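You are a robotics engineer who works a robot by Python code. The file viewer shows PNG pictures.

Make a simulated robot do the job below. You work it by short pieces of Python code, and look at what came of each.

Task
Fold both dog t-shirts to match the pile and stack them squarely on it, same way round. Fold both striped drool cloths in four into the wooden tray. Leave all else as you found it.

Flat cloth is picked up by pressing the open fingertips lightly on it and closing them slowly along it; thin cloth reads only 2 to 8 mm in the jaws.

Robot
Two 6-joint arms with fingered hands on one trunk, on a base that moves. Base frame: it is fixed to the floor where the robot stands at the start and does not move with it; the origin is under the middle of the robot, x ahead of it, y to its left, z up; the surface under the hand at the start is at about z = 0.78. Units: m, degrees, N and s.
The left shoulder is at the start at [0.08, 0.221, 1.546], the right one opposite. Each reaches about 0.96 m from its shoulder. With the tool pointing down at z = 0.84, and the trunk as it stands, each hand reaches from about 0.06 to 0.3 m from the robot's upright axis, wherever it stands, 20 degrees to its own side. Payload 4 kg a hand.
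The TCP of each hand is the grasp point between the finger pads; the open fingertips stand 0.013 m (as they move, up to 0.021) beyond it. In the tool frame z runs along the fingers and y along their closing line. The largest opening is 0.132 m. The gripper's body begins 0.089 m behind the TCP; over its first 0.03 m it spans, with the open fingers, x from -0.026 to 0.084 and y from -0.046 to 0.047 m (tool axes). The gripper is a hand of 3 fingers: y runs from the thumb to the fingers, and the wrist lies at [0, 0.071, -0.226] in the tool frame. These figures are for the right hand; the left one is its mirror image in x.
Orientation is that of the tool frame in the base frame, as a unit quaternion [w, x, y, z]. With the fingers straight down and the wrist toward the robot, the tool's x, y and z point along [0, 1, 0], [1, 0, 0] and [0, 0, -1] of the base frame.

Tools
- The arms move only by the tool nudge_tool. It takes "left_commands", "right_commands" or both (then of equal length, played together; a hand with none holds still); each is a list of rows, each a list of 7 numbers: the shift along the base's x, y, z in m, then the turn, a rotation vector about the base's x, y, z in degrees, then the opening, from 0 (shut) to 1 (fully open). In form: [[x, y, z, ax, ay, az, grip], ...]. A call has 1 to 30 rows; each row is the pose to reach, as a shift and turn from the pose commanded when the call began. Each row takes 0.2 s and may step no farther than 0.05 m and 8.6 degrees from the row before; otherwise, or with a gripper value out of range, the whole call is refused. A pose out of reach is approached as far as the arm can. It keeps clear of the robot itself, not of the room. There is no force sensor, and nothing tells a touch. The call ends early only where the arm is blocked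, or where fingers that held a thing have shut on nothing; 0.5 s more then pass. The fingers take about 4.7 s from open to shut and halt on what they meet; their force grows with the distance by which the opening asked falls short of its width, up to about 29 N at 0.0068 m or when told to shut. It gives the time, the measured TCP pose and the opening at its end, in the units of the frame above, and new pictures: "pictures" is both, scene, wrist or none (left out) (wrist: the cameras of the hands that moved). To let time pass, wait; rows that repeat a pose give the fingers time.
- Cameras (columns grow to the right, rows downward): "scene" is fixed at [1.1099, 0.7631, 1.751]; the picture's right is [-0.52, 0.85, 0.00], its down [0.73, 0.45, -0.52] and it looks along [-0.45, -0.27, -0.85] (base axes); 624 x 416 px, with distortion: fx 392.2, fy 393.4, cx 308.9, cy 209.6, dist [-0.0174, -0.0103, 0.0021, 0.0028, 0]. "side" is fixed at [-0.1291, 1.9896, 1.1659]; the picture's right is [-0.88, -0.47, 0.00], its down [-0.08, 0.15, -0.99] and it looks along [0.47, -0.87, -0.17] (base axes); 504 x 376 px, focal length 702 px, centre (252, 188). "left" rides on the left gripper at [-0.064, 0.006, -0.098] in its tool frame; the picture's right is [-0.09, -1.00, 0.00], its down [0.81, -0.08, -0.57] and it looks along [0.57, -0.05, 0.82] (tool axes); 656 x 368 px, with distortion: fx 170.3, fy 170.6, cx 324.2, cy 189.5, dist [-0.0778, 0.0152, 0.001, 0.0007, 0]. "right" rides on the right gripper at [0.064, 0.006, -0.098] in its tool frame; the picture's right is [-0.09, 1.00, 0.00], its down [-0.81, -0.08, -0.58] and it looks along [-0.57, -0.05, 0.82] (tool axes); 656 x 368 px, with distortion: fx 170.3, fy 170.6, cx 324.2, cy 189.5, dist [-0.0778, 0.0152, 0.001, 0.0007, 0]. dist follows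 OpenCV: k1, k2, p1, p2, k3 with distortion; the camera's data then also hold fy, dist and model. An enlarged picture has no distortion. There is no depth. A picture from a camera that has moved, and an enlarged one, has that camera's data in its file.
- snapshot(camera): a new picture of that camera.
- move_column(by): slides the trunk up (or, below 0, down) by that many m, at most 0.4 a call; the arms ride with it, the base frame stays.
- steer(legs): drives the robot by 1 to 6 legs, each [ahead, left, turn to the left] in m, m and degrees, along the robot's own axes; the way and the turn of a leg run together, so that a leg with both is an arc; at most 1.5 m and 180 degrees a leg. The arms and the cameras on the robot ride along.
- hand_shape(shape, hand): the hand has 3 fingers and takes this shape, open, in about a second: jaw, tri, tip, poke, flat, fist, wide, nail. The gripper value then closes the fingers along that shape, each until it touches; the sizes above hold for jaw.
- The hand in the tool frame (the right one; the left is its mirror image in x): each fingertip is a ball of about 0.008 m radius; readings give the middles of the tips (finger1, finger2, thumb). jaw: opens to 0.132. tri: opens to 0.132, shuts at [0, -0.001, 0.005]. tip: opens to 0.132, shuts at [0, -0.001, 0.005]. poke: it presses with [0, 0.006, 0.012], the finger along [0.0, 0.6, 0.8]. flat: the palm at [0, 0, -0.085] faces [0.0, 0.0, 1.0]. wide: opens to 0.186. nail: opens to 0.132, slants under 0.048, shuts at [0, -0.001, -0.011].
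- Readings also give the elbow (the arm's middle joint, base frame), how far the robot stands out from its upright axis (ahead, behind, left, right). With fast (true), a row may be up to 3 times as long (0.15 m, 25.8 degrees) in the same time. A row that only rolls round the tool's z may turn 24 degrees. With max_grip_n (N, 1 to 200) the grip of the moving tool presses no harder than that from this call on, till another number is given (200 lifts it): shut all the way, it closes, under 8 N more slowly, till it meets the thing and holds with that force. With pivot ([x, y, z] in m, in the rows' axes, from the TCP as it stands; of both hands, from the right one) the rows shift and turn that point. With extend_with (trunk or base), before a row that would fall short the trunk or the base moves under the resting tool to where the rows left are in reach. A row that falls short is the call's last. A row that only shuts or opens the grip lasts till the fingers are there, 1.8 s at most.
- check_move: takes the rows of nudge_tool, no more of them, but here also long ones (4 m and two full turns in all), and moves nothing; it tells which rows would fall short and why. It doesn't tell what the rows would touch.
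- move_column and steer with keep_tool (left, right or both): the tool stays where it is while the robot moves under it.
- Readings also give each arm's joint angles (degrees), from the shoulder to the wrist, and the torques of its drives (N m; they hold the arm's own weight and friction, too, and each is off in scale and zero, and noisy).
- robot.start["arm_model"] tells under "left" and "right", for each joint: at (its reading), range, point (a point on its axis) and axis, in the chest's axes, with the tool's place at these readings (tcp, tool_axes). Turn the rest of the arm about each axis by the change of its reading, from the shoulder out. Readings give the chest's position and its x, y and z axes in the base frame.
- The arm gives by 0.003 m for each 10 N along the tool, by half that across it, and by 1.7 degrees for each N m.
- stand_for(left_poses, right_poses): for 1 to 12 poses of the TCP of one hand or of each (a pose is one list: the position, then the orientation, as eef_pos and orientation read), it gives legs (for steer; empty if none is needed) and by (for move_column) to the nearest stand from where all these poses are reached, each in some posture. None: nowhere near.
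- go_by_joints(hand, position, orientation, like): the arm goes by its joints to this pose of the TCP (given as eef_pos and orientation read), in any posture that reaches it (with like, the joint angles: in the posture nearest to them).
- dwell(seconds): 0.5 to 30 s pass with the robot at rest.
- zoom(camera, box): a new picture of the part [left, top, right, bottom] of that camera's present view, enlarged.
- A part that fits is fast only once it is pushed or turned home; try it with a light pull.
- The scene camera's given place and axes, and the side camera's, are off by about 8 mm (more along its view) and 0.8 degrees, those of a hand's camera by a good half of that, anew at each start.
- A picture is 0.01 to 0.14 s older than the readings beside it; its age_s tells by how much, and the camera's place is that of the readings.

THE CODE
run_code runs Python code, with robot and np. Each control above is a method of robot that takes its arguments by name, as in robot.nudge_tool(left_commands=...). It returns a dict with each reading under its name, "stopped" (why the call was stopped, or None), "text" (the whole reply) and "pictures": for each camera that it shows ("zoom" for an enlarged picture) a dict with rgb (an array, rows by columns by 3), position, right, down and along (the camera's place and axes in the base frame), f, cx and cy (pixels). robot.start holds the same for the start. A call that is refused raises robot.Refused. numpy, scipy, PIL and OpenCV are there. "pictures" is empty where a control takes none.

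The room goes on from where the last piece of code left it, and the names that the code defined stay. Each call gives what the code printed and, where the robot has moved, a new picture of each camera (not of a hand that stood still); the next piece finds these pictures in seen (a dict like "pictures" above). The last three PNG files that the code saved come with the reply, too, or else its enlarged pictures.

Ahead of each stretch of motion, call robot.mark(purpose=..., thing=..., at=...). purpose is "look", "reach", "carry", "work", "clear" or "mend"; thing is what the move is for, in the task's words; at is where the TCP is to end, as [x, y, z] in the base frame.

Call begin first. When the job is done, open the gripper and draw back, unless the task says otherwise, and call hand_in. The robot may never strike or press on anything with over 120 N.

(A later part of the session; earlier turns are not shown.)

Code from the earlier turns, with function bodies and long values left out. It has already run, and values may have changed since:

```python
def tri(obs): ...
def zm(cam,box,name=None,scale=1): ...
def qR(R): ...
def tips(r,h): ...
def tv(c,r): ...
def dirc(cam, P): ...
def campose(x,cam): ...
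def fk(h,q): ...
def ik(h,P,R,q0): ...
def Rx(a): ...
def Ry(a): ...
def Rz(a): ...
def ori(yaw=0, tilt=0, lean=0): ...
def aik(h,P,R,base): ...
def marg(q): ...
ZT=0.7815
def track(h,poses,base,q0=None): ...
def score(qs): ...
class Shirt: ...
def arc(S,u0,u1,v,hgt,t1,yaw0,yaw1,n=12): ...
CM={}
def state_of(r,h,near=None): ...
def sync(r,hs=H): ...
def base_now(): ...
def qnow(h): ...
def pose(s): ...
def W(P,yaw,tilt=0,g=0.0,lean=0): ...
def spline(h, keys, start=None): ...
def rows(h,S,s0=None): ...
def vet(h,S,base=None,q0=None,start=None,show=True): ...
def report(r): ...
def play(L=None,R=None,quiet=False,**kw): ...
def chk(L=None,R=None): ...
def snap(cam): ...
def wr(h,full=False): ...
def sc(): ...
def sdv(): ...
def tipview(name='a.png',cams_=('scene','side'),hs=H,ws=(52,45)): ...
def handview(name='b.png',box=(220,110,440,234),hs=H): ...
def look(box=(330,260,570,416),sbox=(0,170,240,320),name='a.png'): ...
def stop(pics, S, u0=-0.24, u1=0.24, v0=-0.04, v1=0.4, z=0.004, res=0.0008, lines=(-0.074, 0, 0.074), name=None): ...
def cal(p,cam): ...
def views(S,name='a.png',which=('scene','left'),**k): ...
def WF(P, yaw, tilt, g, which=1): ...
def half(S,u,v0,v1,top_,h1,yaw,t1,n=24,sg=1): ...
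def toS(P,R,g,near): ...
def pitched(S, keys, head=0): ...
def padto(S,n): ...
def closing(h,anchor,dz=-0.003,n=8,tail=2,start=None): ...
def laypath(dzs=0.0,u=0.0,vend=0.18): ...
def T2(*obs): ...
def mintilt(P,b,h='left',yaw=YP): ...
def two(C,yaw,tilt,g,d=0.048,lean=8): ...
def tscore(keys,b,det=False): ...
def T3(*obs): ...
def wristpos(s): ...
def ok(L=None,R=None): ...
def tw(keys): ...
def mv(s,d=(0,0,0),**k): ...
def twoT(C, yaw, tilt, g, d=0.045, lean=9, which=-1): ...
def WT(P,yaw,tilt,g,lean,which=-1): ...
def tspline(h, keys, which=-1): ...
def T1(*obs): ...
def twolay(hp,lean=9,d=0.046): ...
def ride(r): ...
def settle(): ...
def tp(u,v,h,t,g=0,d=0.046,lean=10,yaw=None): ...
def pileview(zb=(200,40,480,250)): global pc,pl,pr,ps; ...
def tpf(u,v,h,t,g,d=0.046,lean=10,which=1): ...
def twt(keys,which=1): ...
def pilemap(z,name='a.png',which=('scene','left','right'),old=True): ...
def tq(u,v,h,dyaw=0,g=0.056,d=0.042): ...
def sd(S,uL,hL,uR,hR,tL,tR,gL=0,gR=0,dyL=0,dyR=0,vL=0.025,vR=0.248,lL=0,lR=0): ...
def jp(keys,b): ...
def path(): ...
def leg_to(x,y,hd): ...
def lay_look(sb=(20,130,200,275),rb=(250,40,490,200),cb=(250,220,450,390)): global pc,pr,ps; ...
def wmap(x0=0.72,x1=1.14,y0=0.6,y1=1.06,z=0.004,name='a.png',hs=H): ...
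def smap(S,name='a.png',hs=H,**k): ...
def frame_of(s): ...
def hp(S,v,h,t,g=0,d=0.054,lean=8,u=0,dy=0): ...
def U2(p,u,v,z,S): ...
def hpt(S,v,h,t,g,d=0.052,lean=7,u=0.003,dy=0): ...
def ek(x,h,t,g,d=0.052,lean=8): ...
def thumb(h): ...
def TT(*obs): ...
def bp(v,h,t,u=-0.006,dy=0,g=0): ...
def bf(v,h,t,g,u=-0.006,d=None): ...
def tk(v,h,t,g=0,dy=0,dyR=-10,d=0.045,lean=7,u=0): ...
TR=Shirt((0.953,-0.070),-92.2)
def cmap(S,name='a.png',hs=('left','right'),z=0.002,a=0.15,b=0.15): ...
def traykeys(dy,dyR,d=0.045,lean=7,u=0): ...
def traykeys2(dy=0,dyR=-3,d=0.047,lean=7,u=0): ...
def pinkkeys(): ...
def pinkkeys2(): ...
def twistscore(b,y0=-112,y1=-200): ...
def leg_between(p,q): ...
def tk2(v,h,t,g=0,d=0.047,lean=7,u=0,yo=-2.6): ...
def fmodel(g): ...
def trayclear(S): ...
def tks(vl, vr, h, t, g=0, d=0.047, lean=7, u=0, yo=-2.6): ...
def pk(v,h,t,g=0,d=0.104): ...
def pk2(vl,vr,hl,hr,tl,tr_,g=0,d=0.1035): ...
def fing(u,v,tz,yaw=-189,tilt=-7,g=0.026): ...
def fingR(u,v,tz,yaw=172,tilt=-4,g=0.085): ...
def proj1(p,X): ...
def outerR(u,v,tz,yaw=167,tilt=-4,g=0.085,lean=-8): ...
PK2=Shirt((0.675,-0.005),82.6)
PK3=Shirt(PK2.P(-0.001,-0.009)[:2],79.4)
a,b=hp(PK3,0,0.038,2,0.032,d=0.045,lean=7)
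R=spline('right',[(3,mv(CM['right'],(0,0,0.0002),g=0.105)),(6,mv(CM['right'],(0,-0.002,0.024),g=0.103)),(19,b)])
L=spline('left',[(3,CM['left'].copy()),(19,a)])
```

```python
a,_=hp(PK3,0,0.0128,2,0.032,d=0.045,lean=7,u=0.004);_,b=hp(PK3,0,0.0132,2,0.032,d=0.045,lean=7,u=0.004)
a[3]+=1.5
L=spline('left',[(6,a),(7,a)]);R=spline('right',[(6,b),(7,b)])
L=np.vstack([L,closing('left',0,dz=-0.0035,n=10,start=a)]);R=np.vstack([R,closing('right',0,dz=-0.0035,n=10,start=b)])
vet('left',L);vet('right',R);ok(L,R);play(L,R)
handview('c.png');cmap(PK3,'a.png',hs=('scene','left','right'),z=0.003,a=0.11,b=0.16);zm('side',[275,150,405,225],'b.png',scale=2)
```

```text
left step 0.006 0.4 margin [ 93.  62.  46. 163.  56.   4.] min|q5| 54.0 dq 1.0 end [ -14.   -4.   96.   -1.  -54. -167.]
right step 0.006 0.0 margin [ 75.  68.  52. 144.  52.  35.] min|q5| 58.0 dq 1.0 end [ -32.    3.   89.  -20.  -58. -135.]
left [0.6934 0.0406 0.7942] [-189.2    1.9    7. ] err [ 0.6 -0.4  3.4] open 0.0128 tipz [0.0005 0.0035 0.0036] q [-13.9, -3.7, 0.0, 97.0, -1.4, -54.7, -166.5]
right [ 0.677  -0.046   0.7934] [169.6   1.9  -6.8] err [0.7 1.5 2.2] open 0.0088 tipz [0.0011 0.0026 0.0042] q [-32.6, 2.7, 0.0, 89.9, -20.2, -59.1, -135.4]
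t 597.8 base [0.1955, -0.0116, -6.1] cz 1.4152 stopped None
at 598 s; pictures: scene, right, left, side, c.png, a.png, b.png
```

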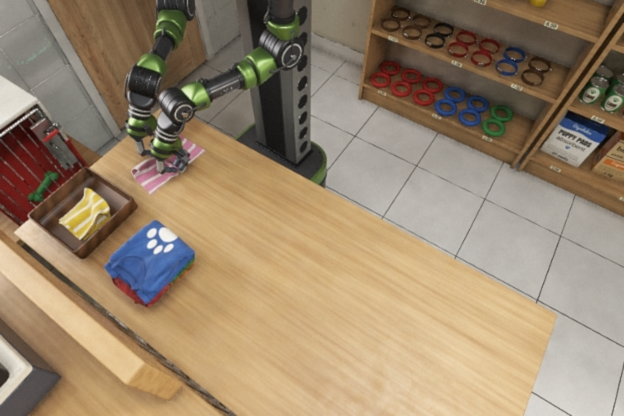

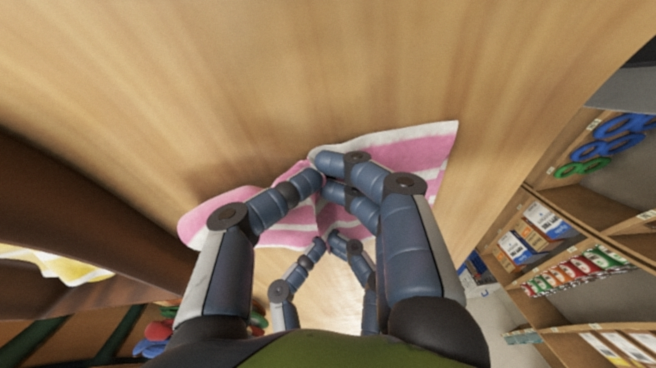

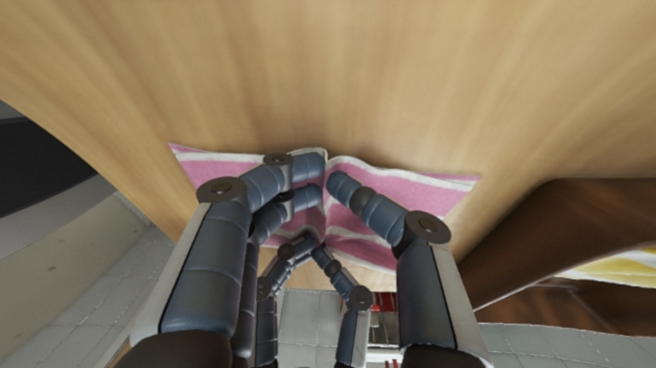

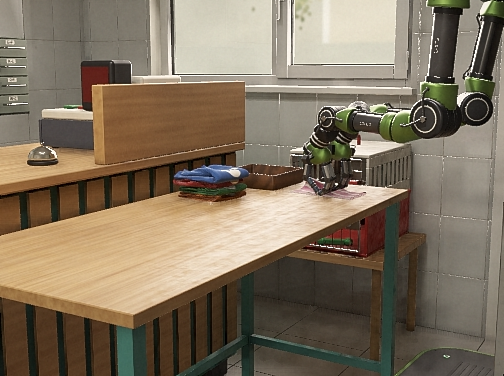

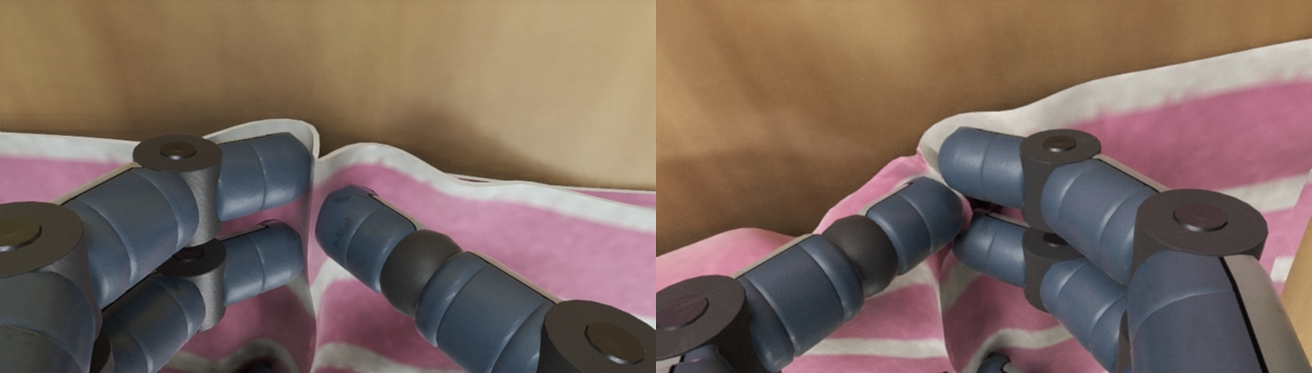

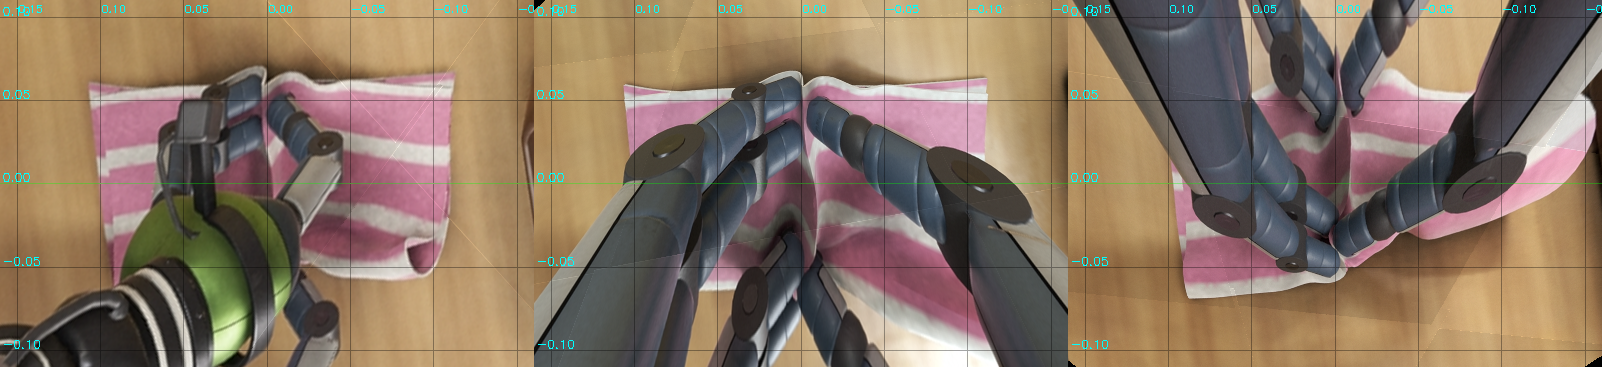

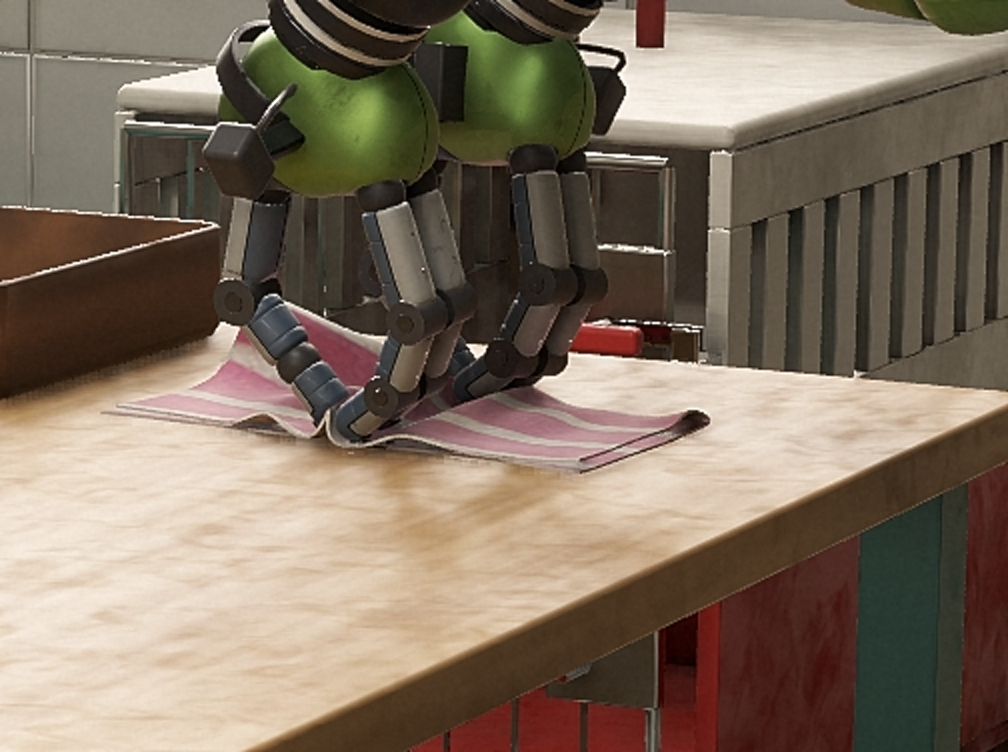

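```python
robot.mark(purpose='work',thing='pink drool cloth',at=list(PK3.P(0.05,-0.02,0.155)))
def pp(v,h,t,dy,d=0.0455,u=0.004):
    a,b=hp(PK3,v,h,t,0,d=d,lean=7,u=u,dy=dy);a[3]+=1.5;return a,b
L,R=tw([(3,pp(0,0.0135,2,0,0.045)),(9,pp(0,0.05,1,1.5)),(19,pp(-0.012,0.155,-6,6,u=-0.008))])
vet('left',L);vet('right',R);ok(L,R);play(L,R)
handview('a.png',box=(180,90,480,260));zm('side',[280,115,380,205],'b.png',scale=2);zm('scene',[95,100,225,205],'c.png')
```

```text
left step 0.014 1.2 margin [ 89.  61.  28. 153.  45.   5.] min|q5| 54.0 dq 2.0 end [ -18.   -4.  119.  -11.  -70. -156.]
right step 0.014 1.1 margin [ 75.  68.  34. 144.  44.  23.] min|q5| 58.0 dq 2.0 end [ -31.    2.  113.  -17.  -71. -149.]
left [0.6976 0.028  0.935 ] [-183.4   -5.8    7.1] err [-0.2 -0.1 -1.5] open 0.0106 tipz [0.1389 0.1432 0.1446] q [-18.5, -4.2, 0.0, 119.7, -11.0, -70.5, -156.5]
right [ 0.6914 -0.0622  0.9348] [175.3  -6.   -7.2] err [ 0.9  0.4 -1.7] open 0.0077 tipz [0.1401 0.1432 0.1463] q [-31.0, 1.7, 0.0, 113.1, -17.3, -71.4, -148.4]
t 602.0 base [0.1955, -0.0116, -6.0] cz 1.4151 stopped None
at 604 s; pictures: scene, right, left, side, a.png, b.png, c.png
```

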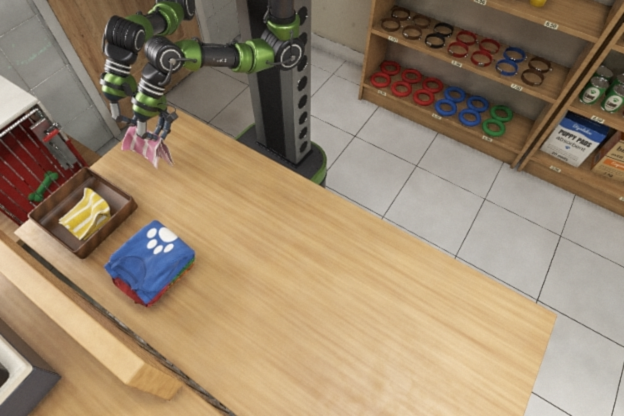

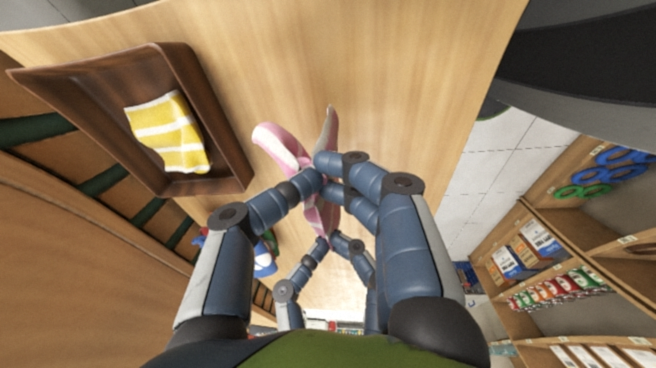

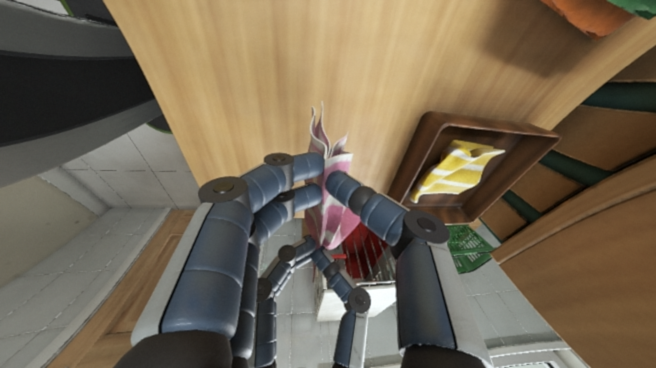

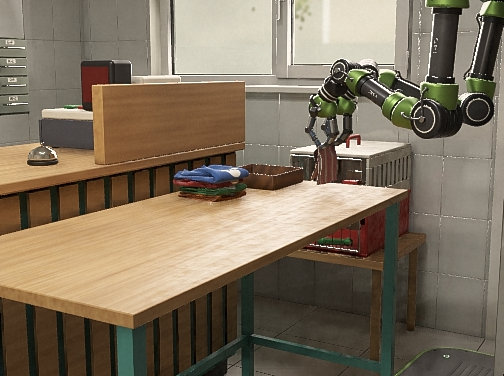

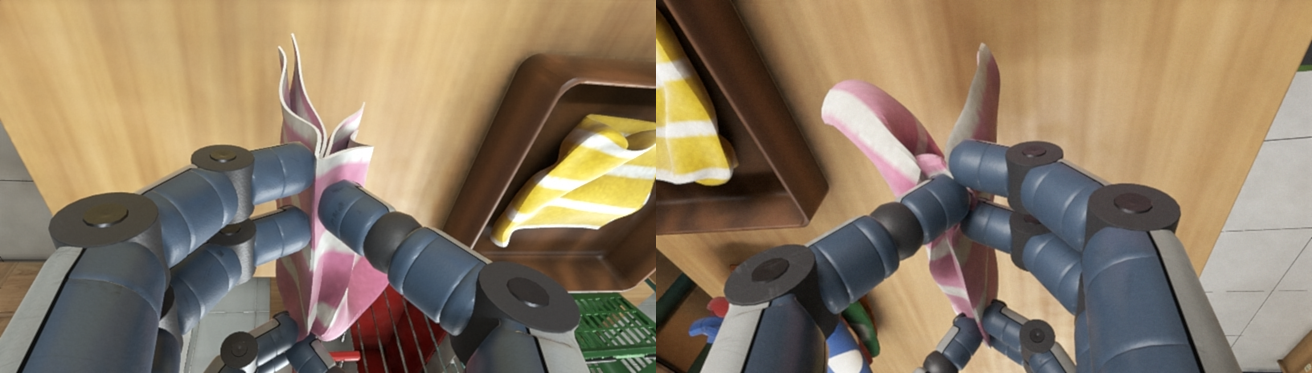

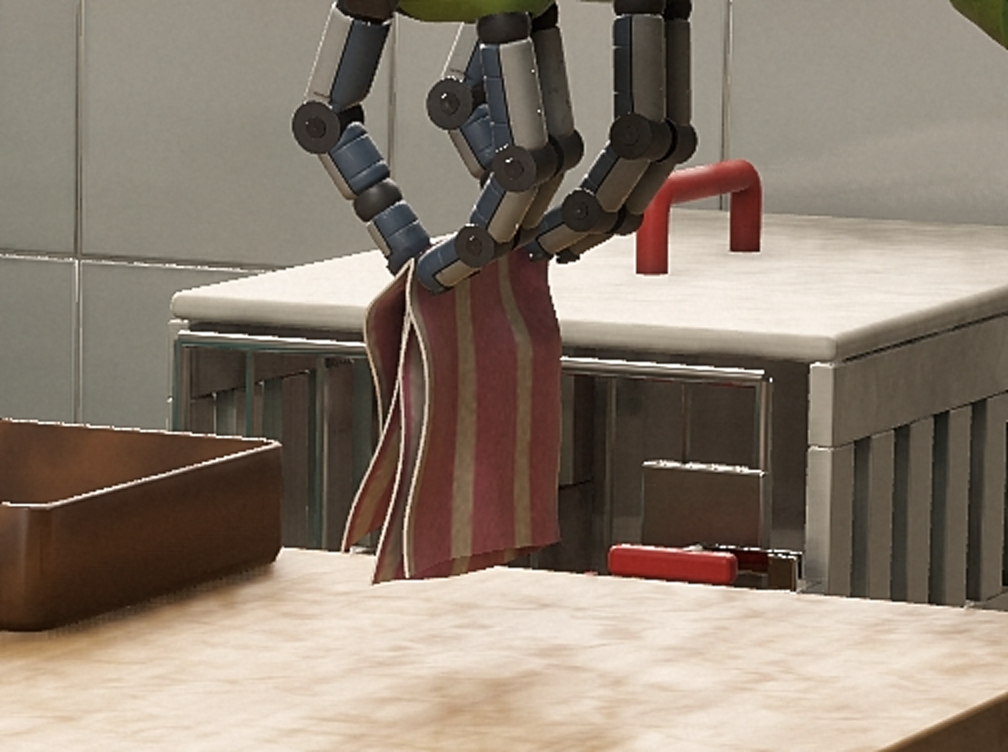

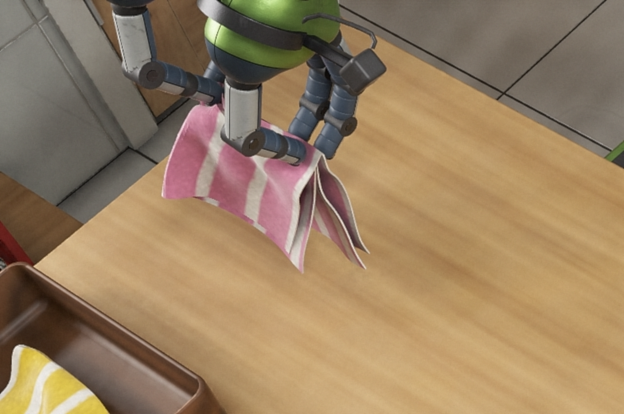

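```python
pl=cal(zm('left',[180,90,480,260]),'left');pr=cal(zm('right',[180,90,480,260]),'right');ps=cal(zm('side',[280,115,380,205]),'side');pc=cal(zm('scene',[95,100,225,205]),'scene')
mid=(CM['left'][:3]+CM['right'][:3])/2;dl=CM['left'][:2]-CM['right'][:2];an=np.degrees(np.arctan2(dl[1],dl[0]));HS=Shirt(mid[:2],an);print(mid,an,np.linalg.norm(dl),CM)
for n,obs in [('far-left',[(pl,363,102),(ps,343/2,552/2),(pc,303,271)]),('near-left',[(pl,293,34),(ps,373/2,584/2),(pc,366,268)]),('far-right',[(pr,826-656,118),(pc,163,197)]),('near-right',[(pr,982-656,43),(ps,558/2,543/2)])]:
    X,e=tri(obs);print(n,np.round(HS.uv(X),3),round(X[2]-mid[2],3),np.round(e,4))
def tp(vl,vr,h,t,g=0,d=0.0455,u=0):
    an=-np.degrees(np.arcsin((vl-vr)/(2*d)))
    a,b=two(TR.P(u,(vl+vr)/2,h),177.8+an,t,g,d,7);a[3]+=1.5-an*0.5;b[3]+=-an*0.5;return a,b
K1=[(8,tp(-0.15,-0.15,0.185,-20,u=-0.015)),(16,tp(-0.02,-0.02,0.172,-40)),(21,tp(0.03,0.03,0.148,-46)),(27,tp(0.060,0.068,0.138,-46))]
K2=[(5,tp(0.052,0.060,0.120,-46)),(12,tp(0.014,0.02,0.108,-46)),(19,tp(-0.016,-0.013,0.086,-44)),(26,tp(-0.032,-0.032,0.064,-34))]
L,R=tw(K1+[(k+27,a) for k,a in K2]);vet('left',L);vet('right',R);print(trayclear(L).min(0),trayclear(R).min(0))
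```

```text
[ 0.69411986 -0.01722173  0.9365    ] 85.39999999999995 0.091 {'left': array([ 6.97768909e-01,  2.81317084e-02,  9.36500000e-01, -1.83100000e+02,
       -6.00000000e+00,  7.00000000e+00,  0.00000000e+00]), 'right': array([ 6.90470807e-01, -6.25751695e-02,  9.36500000e-01,  1.75400000e+02,
       -6.00000000e+00, -7.00000000e+00,  0.00000000e+00])}
far-left [ 0.033 -0.041] -0.117 [0.0013 0.0004 0.0012]
near-left [ 0.066 -0.004] -0.123 [0.0081 0.0052 0.0035]
far-right [-0.05  -0.073] -0.059 [0.0012 0.0012]
near-right [-0.06  0.  ] -0.122 [0.0017 0.0017]
left step 0.019 2.8 margin [87. 62. 28. 61. 45. 16.] min|q5| 23.0 dq 8.0 end [ -19.   17.   66.  -66.  -23. -102.]
right step 0.02 2.8 margin [76. 68. 34. 33. 44. 18.] min|q5| 12.0 dq 12.0 end [ -19.   19.   63.  -58.  -15. -112.]
[0.00900354 0.03853254] [0.0092142  0.03853254]
at 604 s; pictures: 2521_zoom.png, 2522_zoom.png, 2523_zoom.png
```

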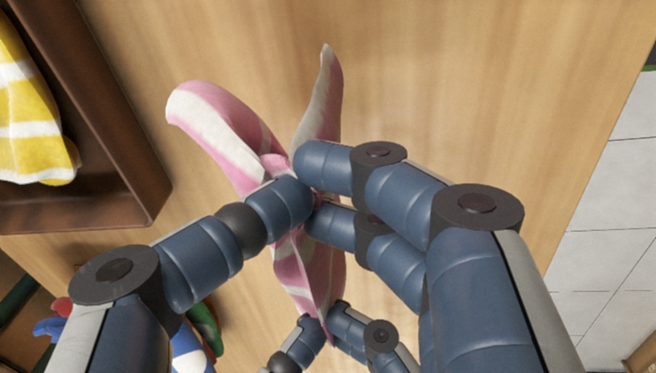

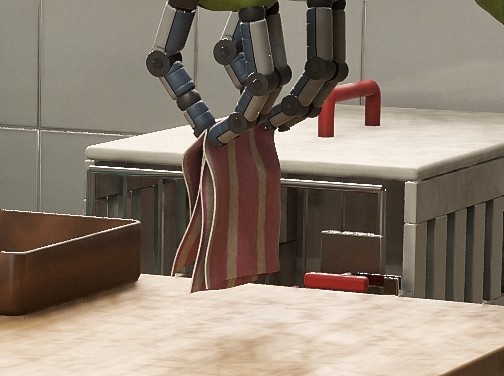

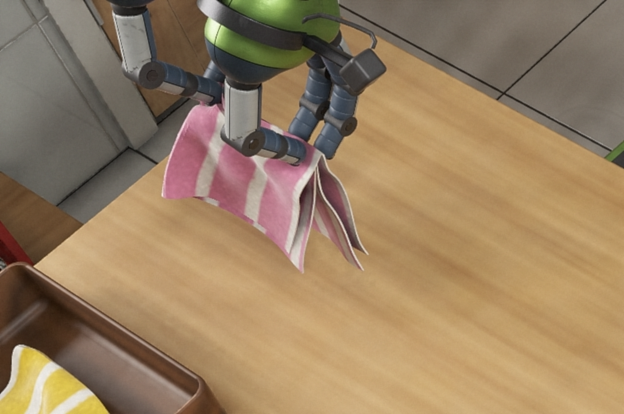

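```python
zm('right',[240,110,370,230],'a.png',scale=2);zm('scene',[112,115,180,175],'b.png',scale=2);zm('left',[280,170,390,270],'c.png',scale=2)
```

```text
at 604 s; pictures: a.png, b.png, c.png
```

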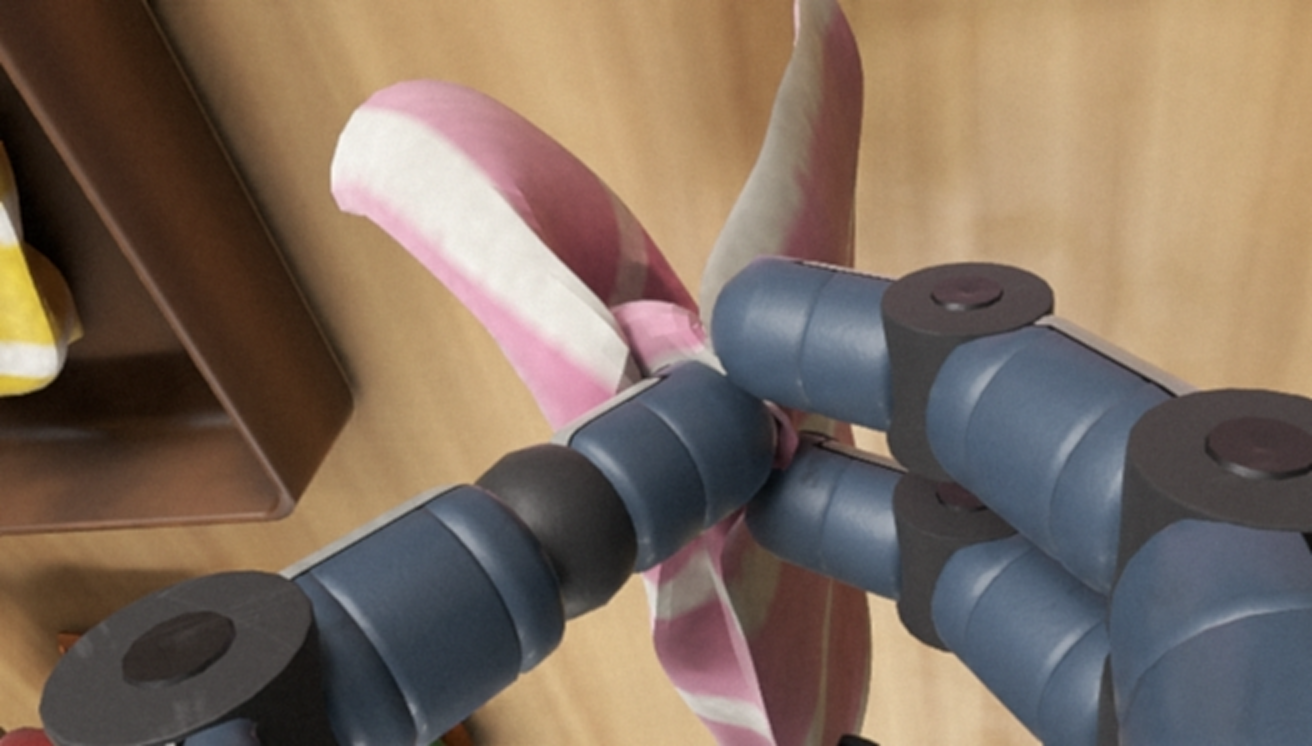

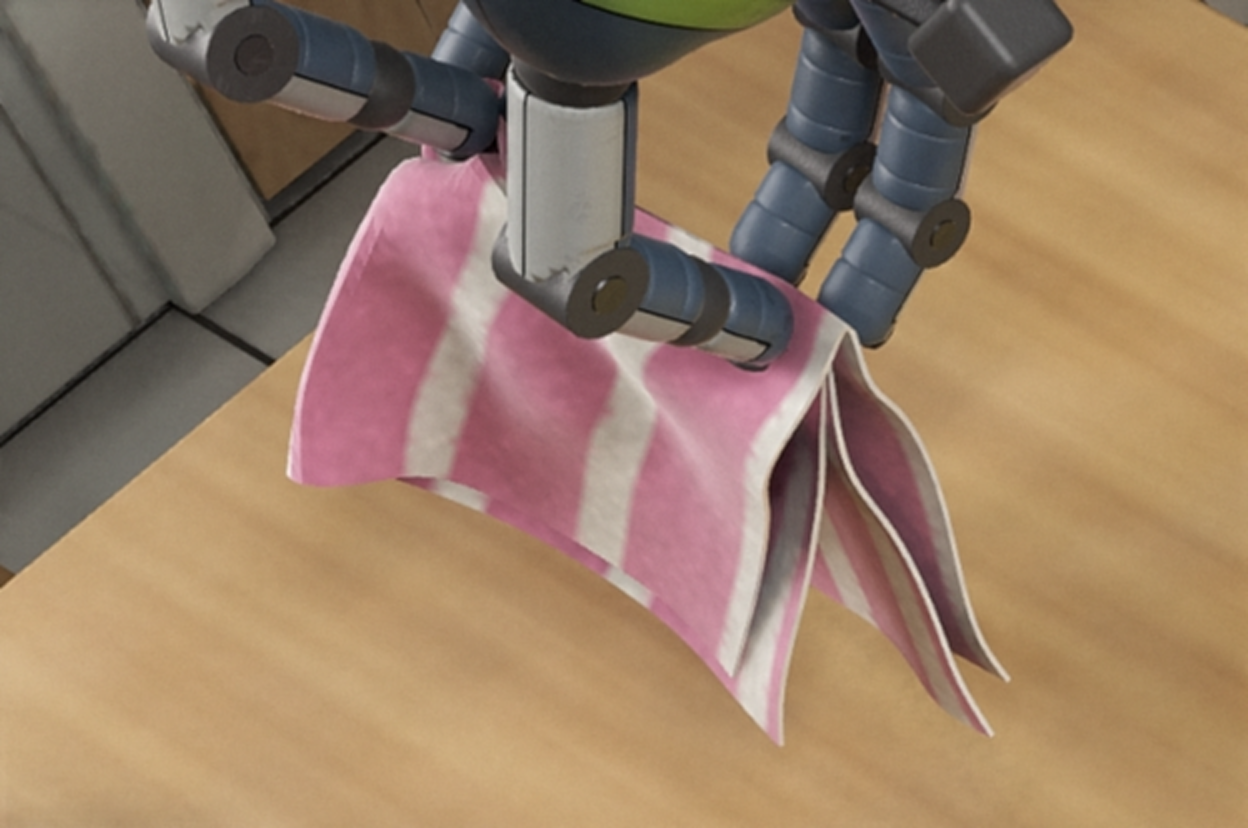

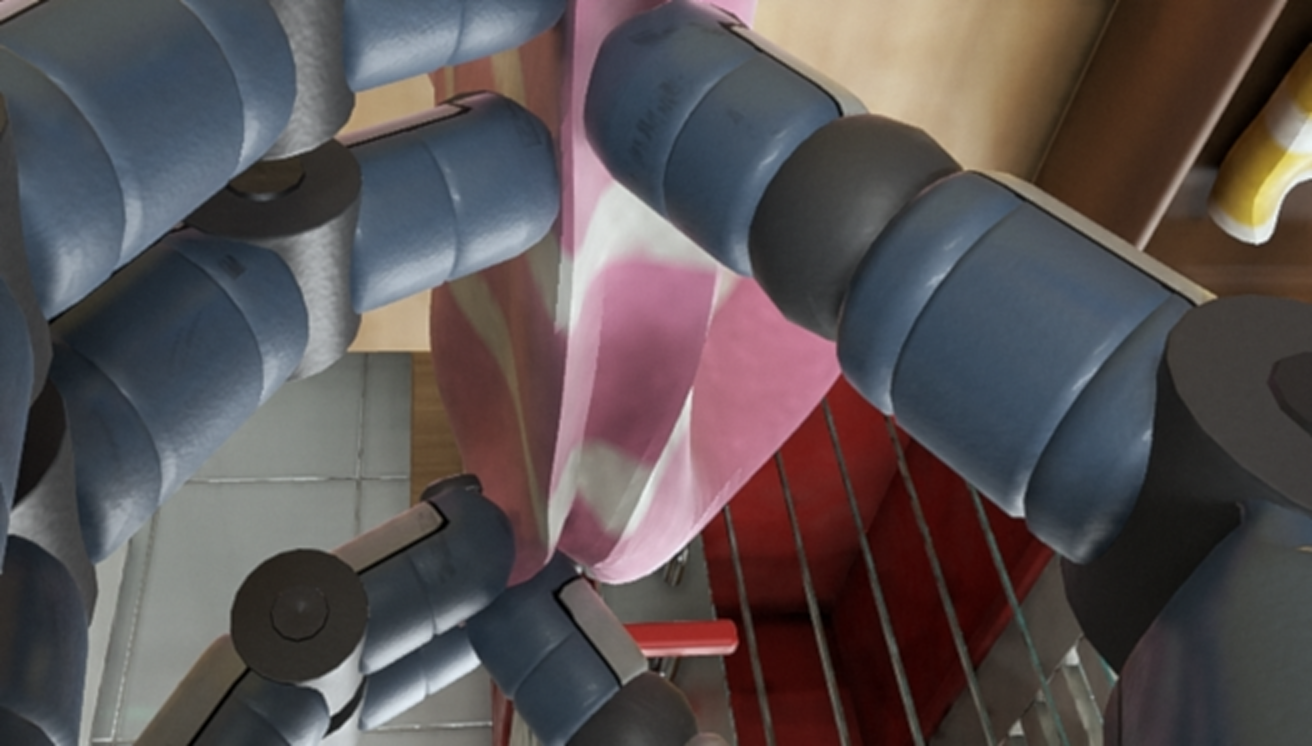

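```python
robot.mark(purpose='carry',thing='pink drool cloth',at=list(TR.P(-0.0455,-0.032,0.064)))
K1=[(8,tp(-0.15,-0.15,0.19,-20,u=-0.012)),(16,tp(-0.02,-0.02,0.178,-40)),(21,tp(0.028,0.03,0.156,-46)),(27,tp(0.058,0.064,0.142,-46))]
L,R=tw(K1);vet('left',L);vet('right',R);ok(L,R);play(L,R)
zm('side',[200,115,320,205],'a.png',scale=2);zm('scene',[0,165,110,260],'b.png',scale=2);handview('c.png',box=(200,70,460,230))
```

```text
left step 0.02 2.8 margin [87. 62. 28. 69. 45. 16.] min|q5| 24.0 dq 8.0 end [-17.  28.  55. -95. -24. -75.]
right step 0.02 2.8 margin [76. 68. 34. 50. 44. 17.] min|q5| 12.0 dq 11.0 end [ -17.   32.   49. -114.  -12.  -58.]
left [ 1.0135 -0.0276  0.9216] [-179.1  -45.9    7. ] err [ 0.8 -0.7 -1.9] open 0.0106 tipz [0.1215 0.1255 0.137 ] q [-17.5, 27.7, 0.0, 56.6, -93.4, -24.0, -77.6]
right [ 1.0165 -0.117   0.9199] [179.4 -45.9  -6.9] err [ 1.3  0.8 -3.6] open 0.0074 tipz [0.1228 0.1251 0.1343] q [-17.6, 31.3, 0.0, 50.4, -110.5, -12.4, -61.4]
t 610.0 base [0.1955, -0.0116, -6.0] cz 1.415 stopped None
at 611 s; pictures: scene, right, left, side, a.png, b.png, c.png
```

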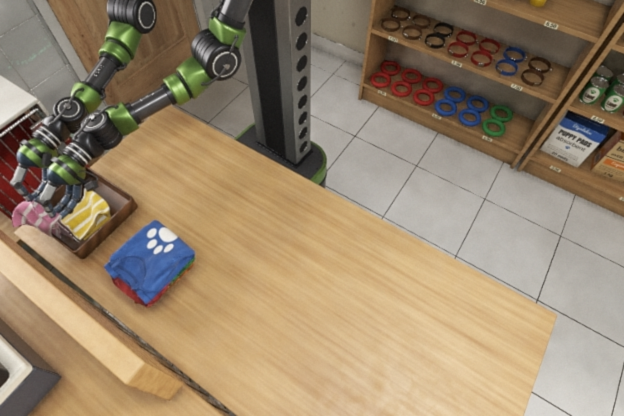

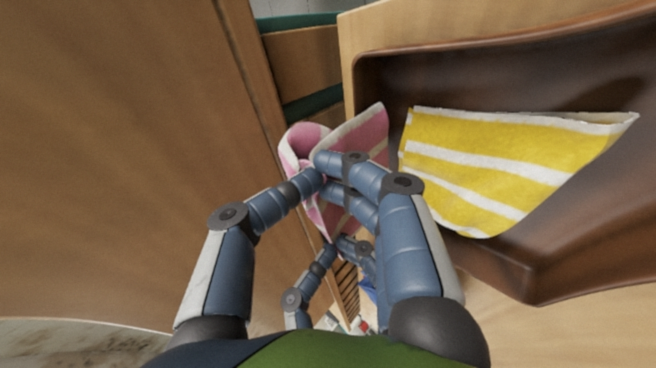

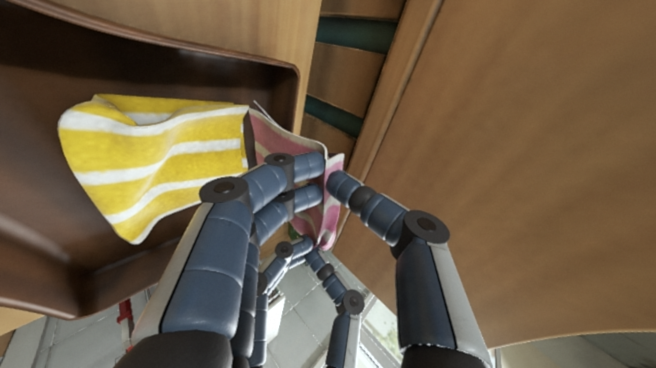

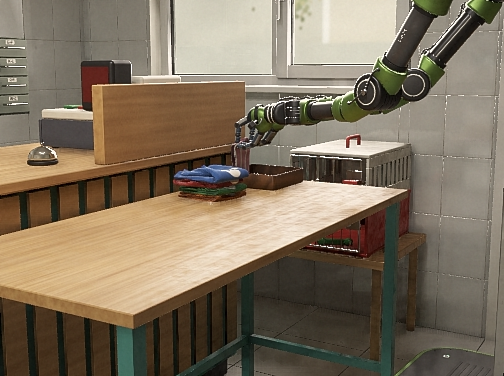

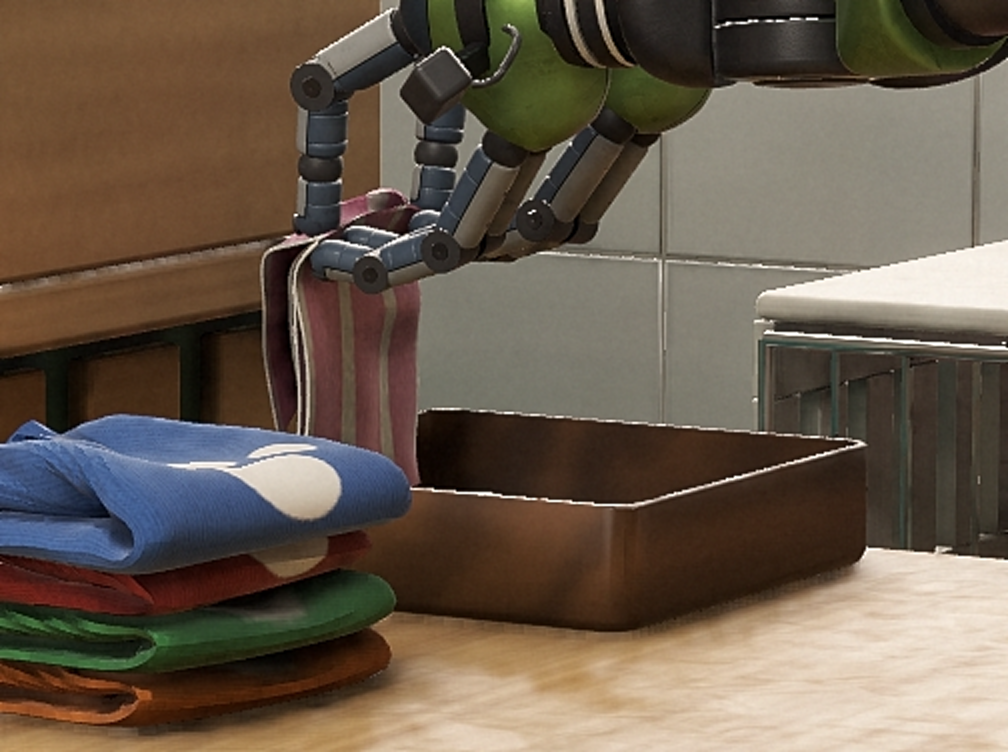

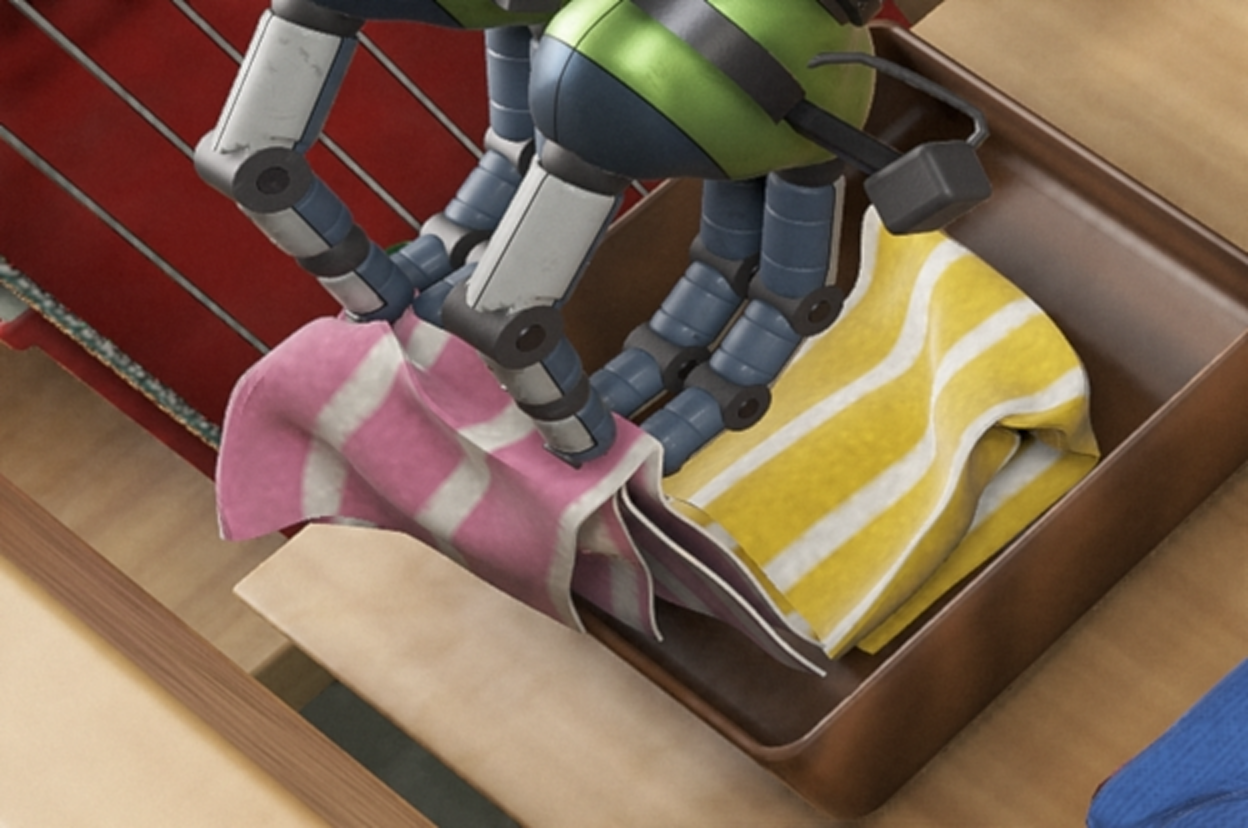

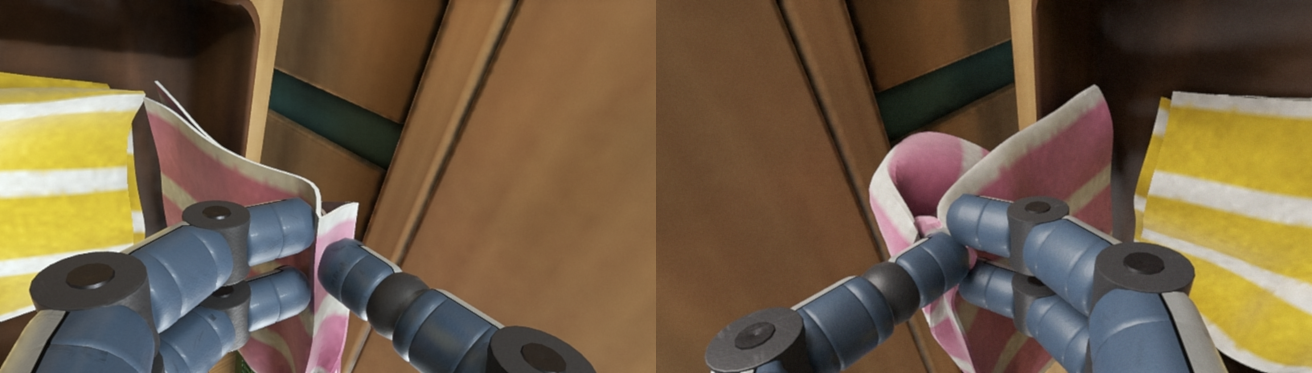

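```python
K2=[(5,tp(0.053,0.058,0.127,-46)),(12,tp(0.022,0.026,0.112,-46)),(19,tp(-0.005,-0.002,0.092,-45))]
L,R=tw(K2);vet('left',L);vet('right',R);ok(L,R);play(L,R)
zm('side',[200,115,320,205],'a.png',scale=2);zm('scene',[20,165,120,255],'b.png',scale=2);handview('c.png',box=(200,70,460,230))
```

```text
left step 0.006 0.2 margin [88. 85. 51. 63. 90. 97.] min|q5| 24.0 dq 2.0 end [-19.  19.  62. -98. -25. -71.]
right step 0.007 0.2 margin [ 88.  87.  45.  42. 100. 112.] min|q5| 12.0 dq 2.0 end [ -19.   21.   59. -111.  -15.  -60.]
left [ 0.9506 -0.0249  0.8726] [-179.5  -45.1    6.9] err [ 0.9 -0.5 -0.9] open 0.0106 tipz [0.0726 0.0765 0.0879] q [-19.8, 18.5, 0.0, 62.9, -97.2, -25.8, -72.9]
right [ 0.9503 -0.1148  0.8711] [179.  -45.2  -7.2] err [ 1.   0.6 -2.4] open 0.0074 tipz [0.0739 0.0764 0.0855] q [-19.4, 20.7, 0.0, 59.4, -110.1, -14.6, -60.9]
t 614.7 base [0.1955, -0.0116, -6.0] cz 1.415 stopped None
at 615 s; pictures: scene, right, left, side, a.png, b.png, c.png
```

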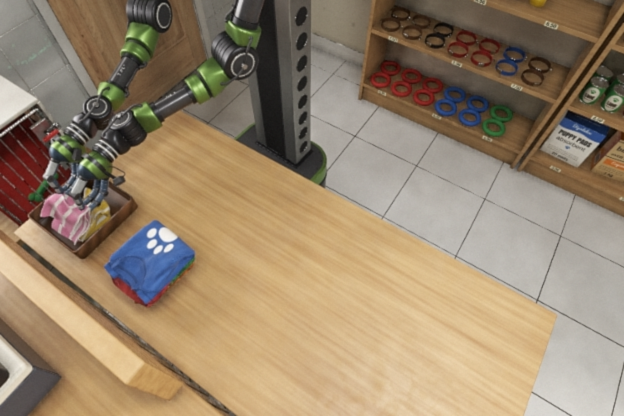

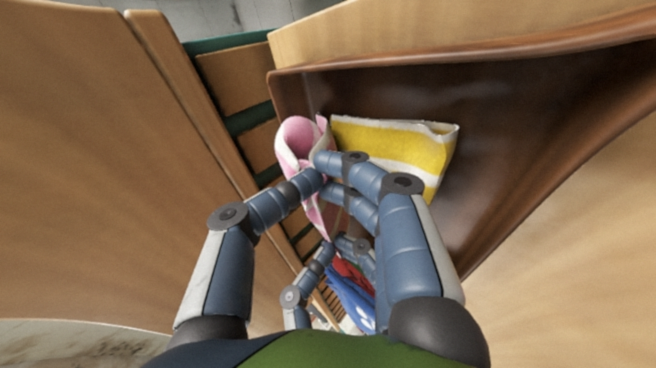

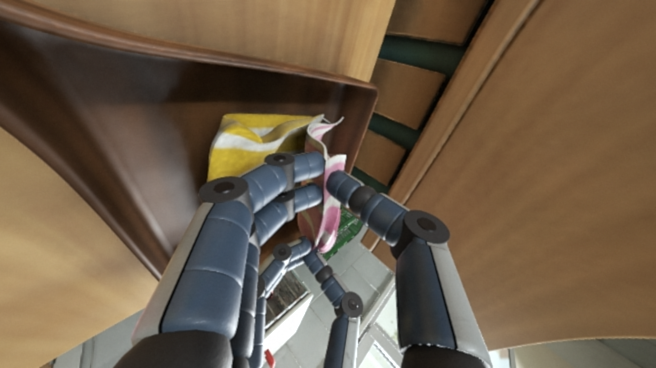

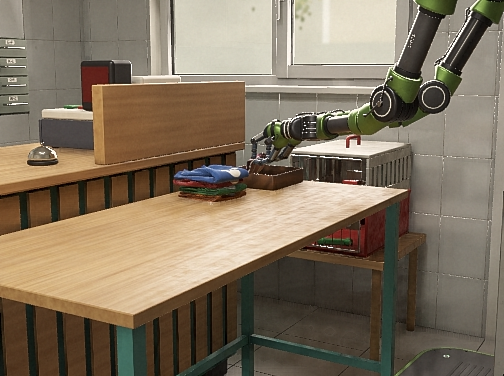

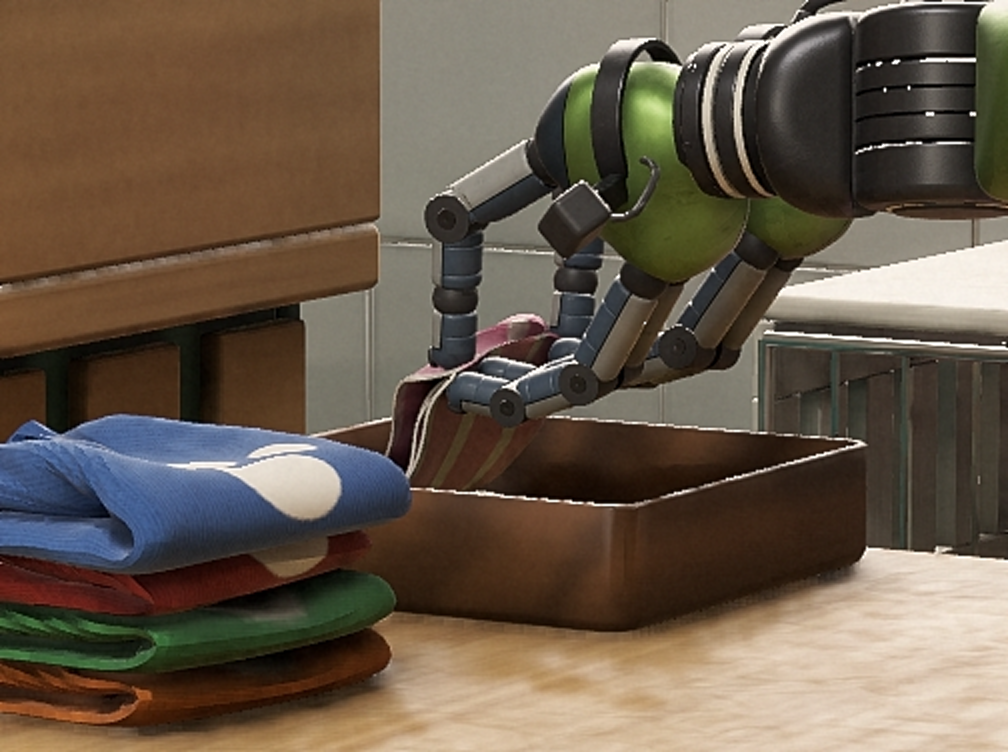

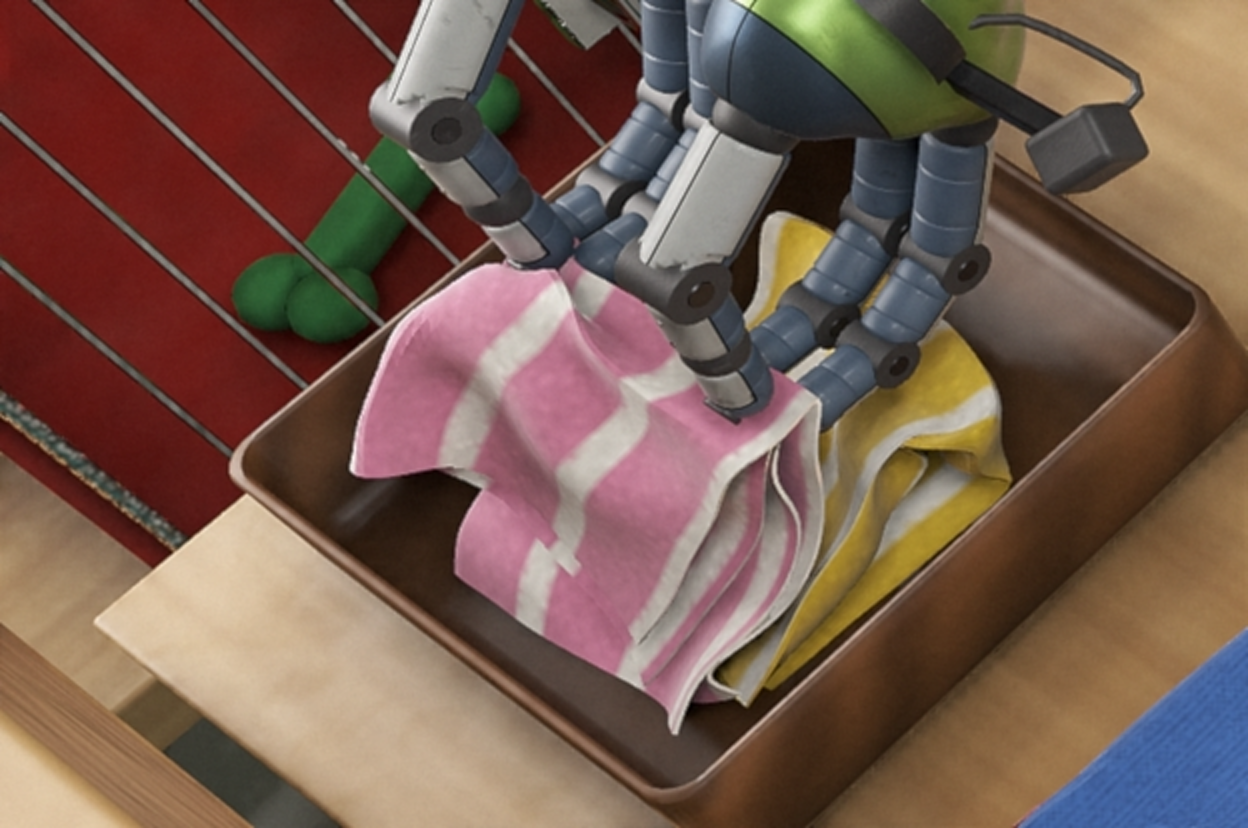

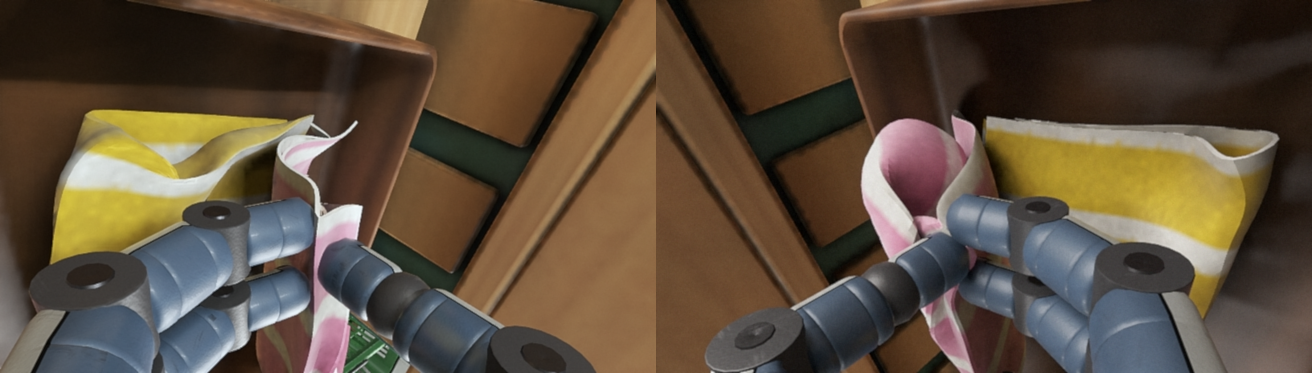

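```python
PT=Shirt((0.67,-0.05),86.0)
def pt(vl,vr,h,tl,tr_,g=0,d=0.0455,u=0,dh=0):
    an=np.degrees(np.arcsin((vl-vr)/(2*d)))
    a,b=two(PT.P(u,(vl+vr)/2,h),176+an,tl,g,d,7);b[4]=tr_;a[3]+=1.5-an*0.5;b[3]+=-an*0.5;a[2]+=dh/2;b[2]-=dh/2;return a,b
robot.mark(purpose='mend',thing='pink drool cloth',at=list(PT.P(0.0455,0.06,0.035)))
K=[(5,tp(0.018,0.02,0.125,-46)),(10,tp(0.022,0.022,0.175,-46)),(14,tp(-0.04,-0.04,0.196,-46)),(23,pt(-0.095,-0.095,0.19,-46,-40)),(30,pt(-0.068,-0.068,0.134,-46,-34))]
L,R=tw(K);vet('left',L);vet('right',R);ok(L,R);play(L,R)
zm('side',[260,125,380,215],'a.png',scale=2);zm('scene',[40,110,190,255],'b.png',scale=2);handview('c.png',box=(200,70,460,230))
```

```text
left step 0.021 0.3 margin [74. 53. 35. 66. 78. 58.] min|q5| 24.0 dq 5.0 end [-33. -13. 106. -80. -36. -93.]
right step 0.021 1.1 margin [77. 58. 35. 53. 77. 44.] min|q5| 14.0 dq 8.0 end [ -30.   -8.  108.  -46.  -37. -125.]
left [ 0.7412 -0.0094  0.9153] [-182.4  -45.9    6.9] err [ 0.2 -0.  -0.2] open 0.0106 tipz [0.1168 0.1191 0.1307] q [-33.1, -12.9, 0.0, 106.0, -79.2, -37.0, -93.6]
right [ 0.7349 -0.0991  0.9147] [176.2 -34.1  -6.9] err [ 0.2  1.  -0.8] open 0.0072 tipz [0.118  0.1205 0.1284] q [-30.8, -8.7, 0.0, 108.7, -46.1, -36.8, -125.5]
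t 621.2 base [0.1955, -0.0116, -6.0] cz 1.4151 stopped None
at 621 s; pictures: scene, right, left, side, a.png, b.png, c.png
```

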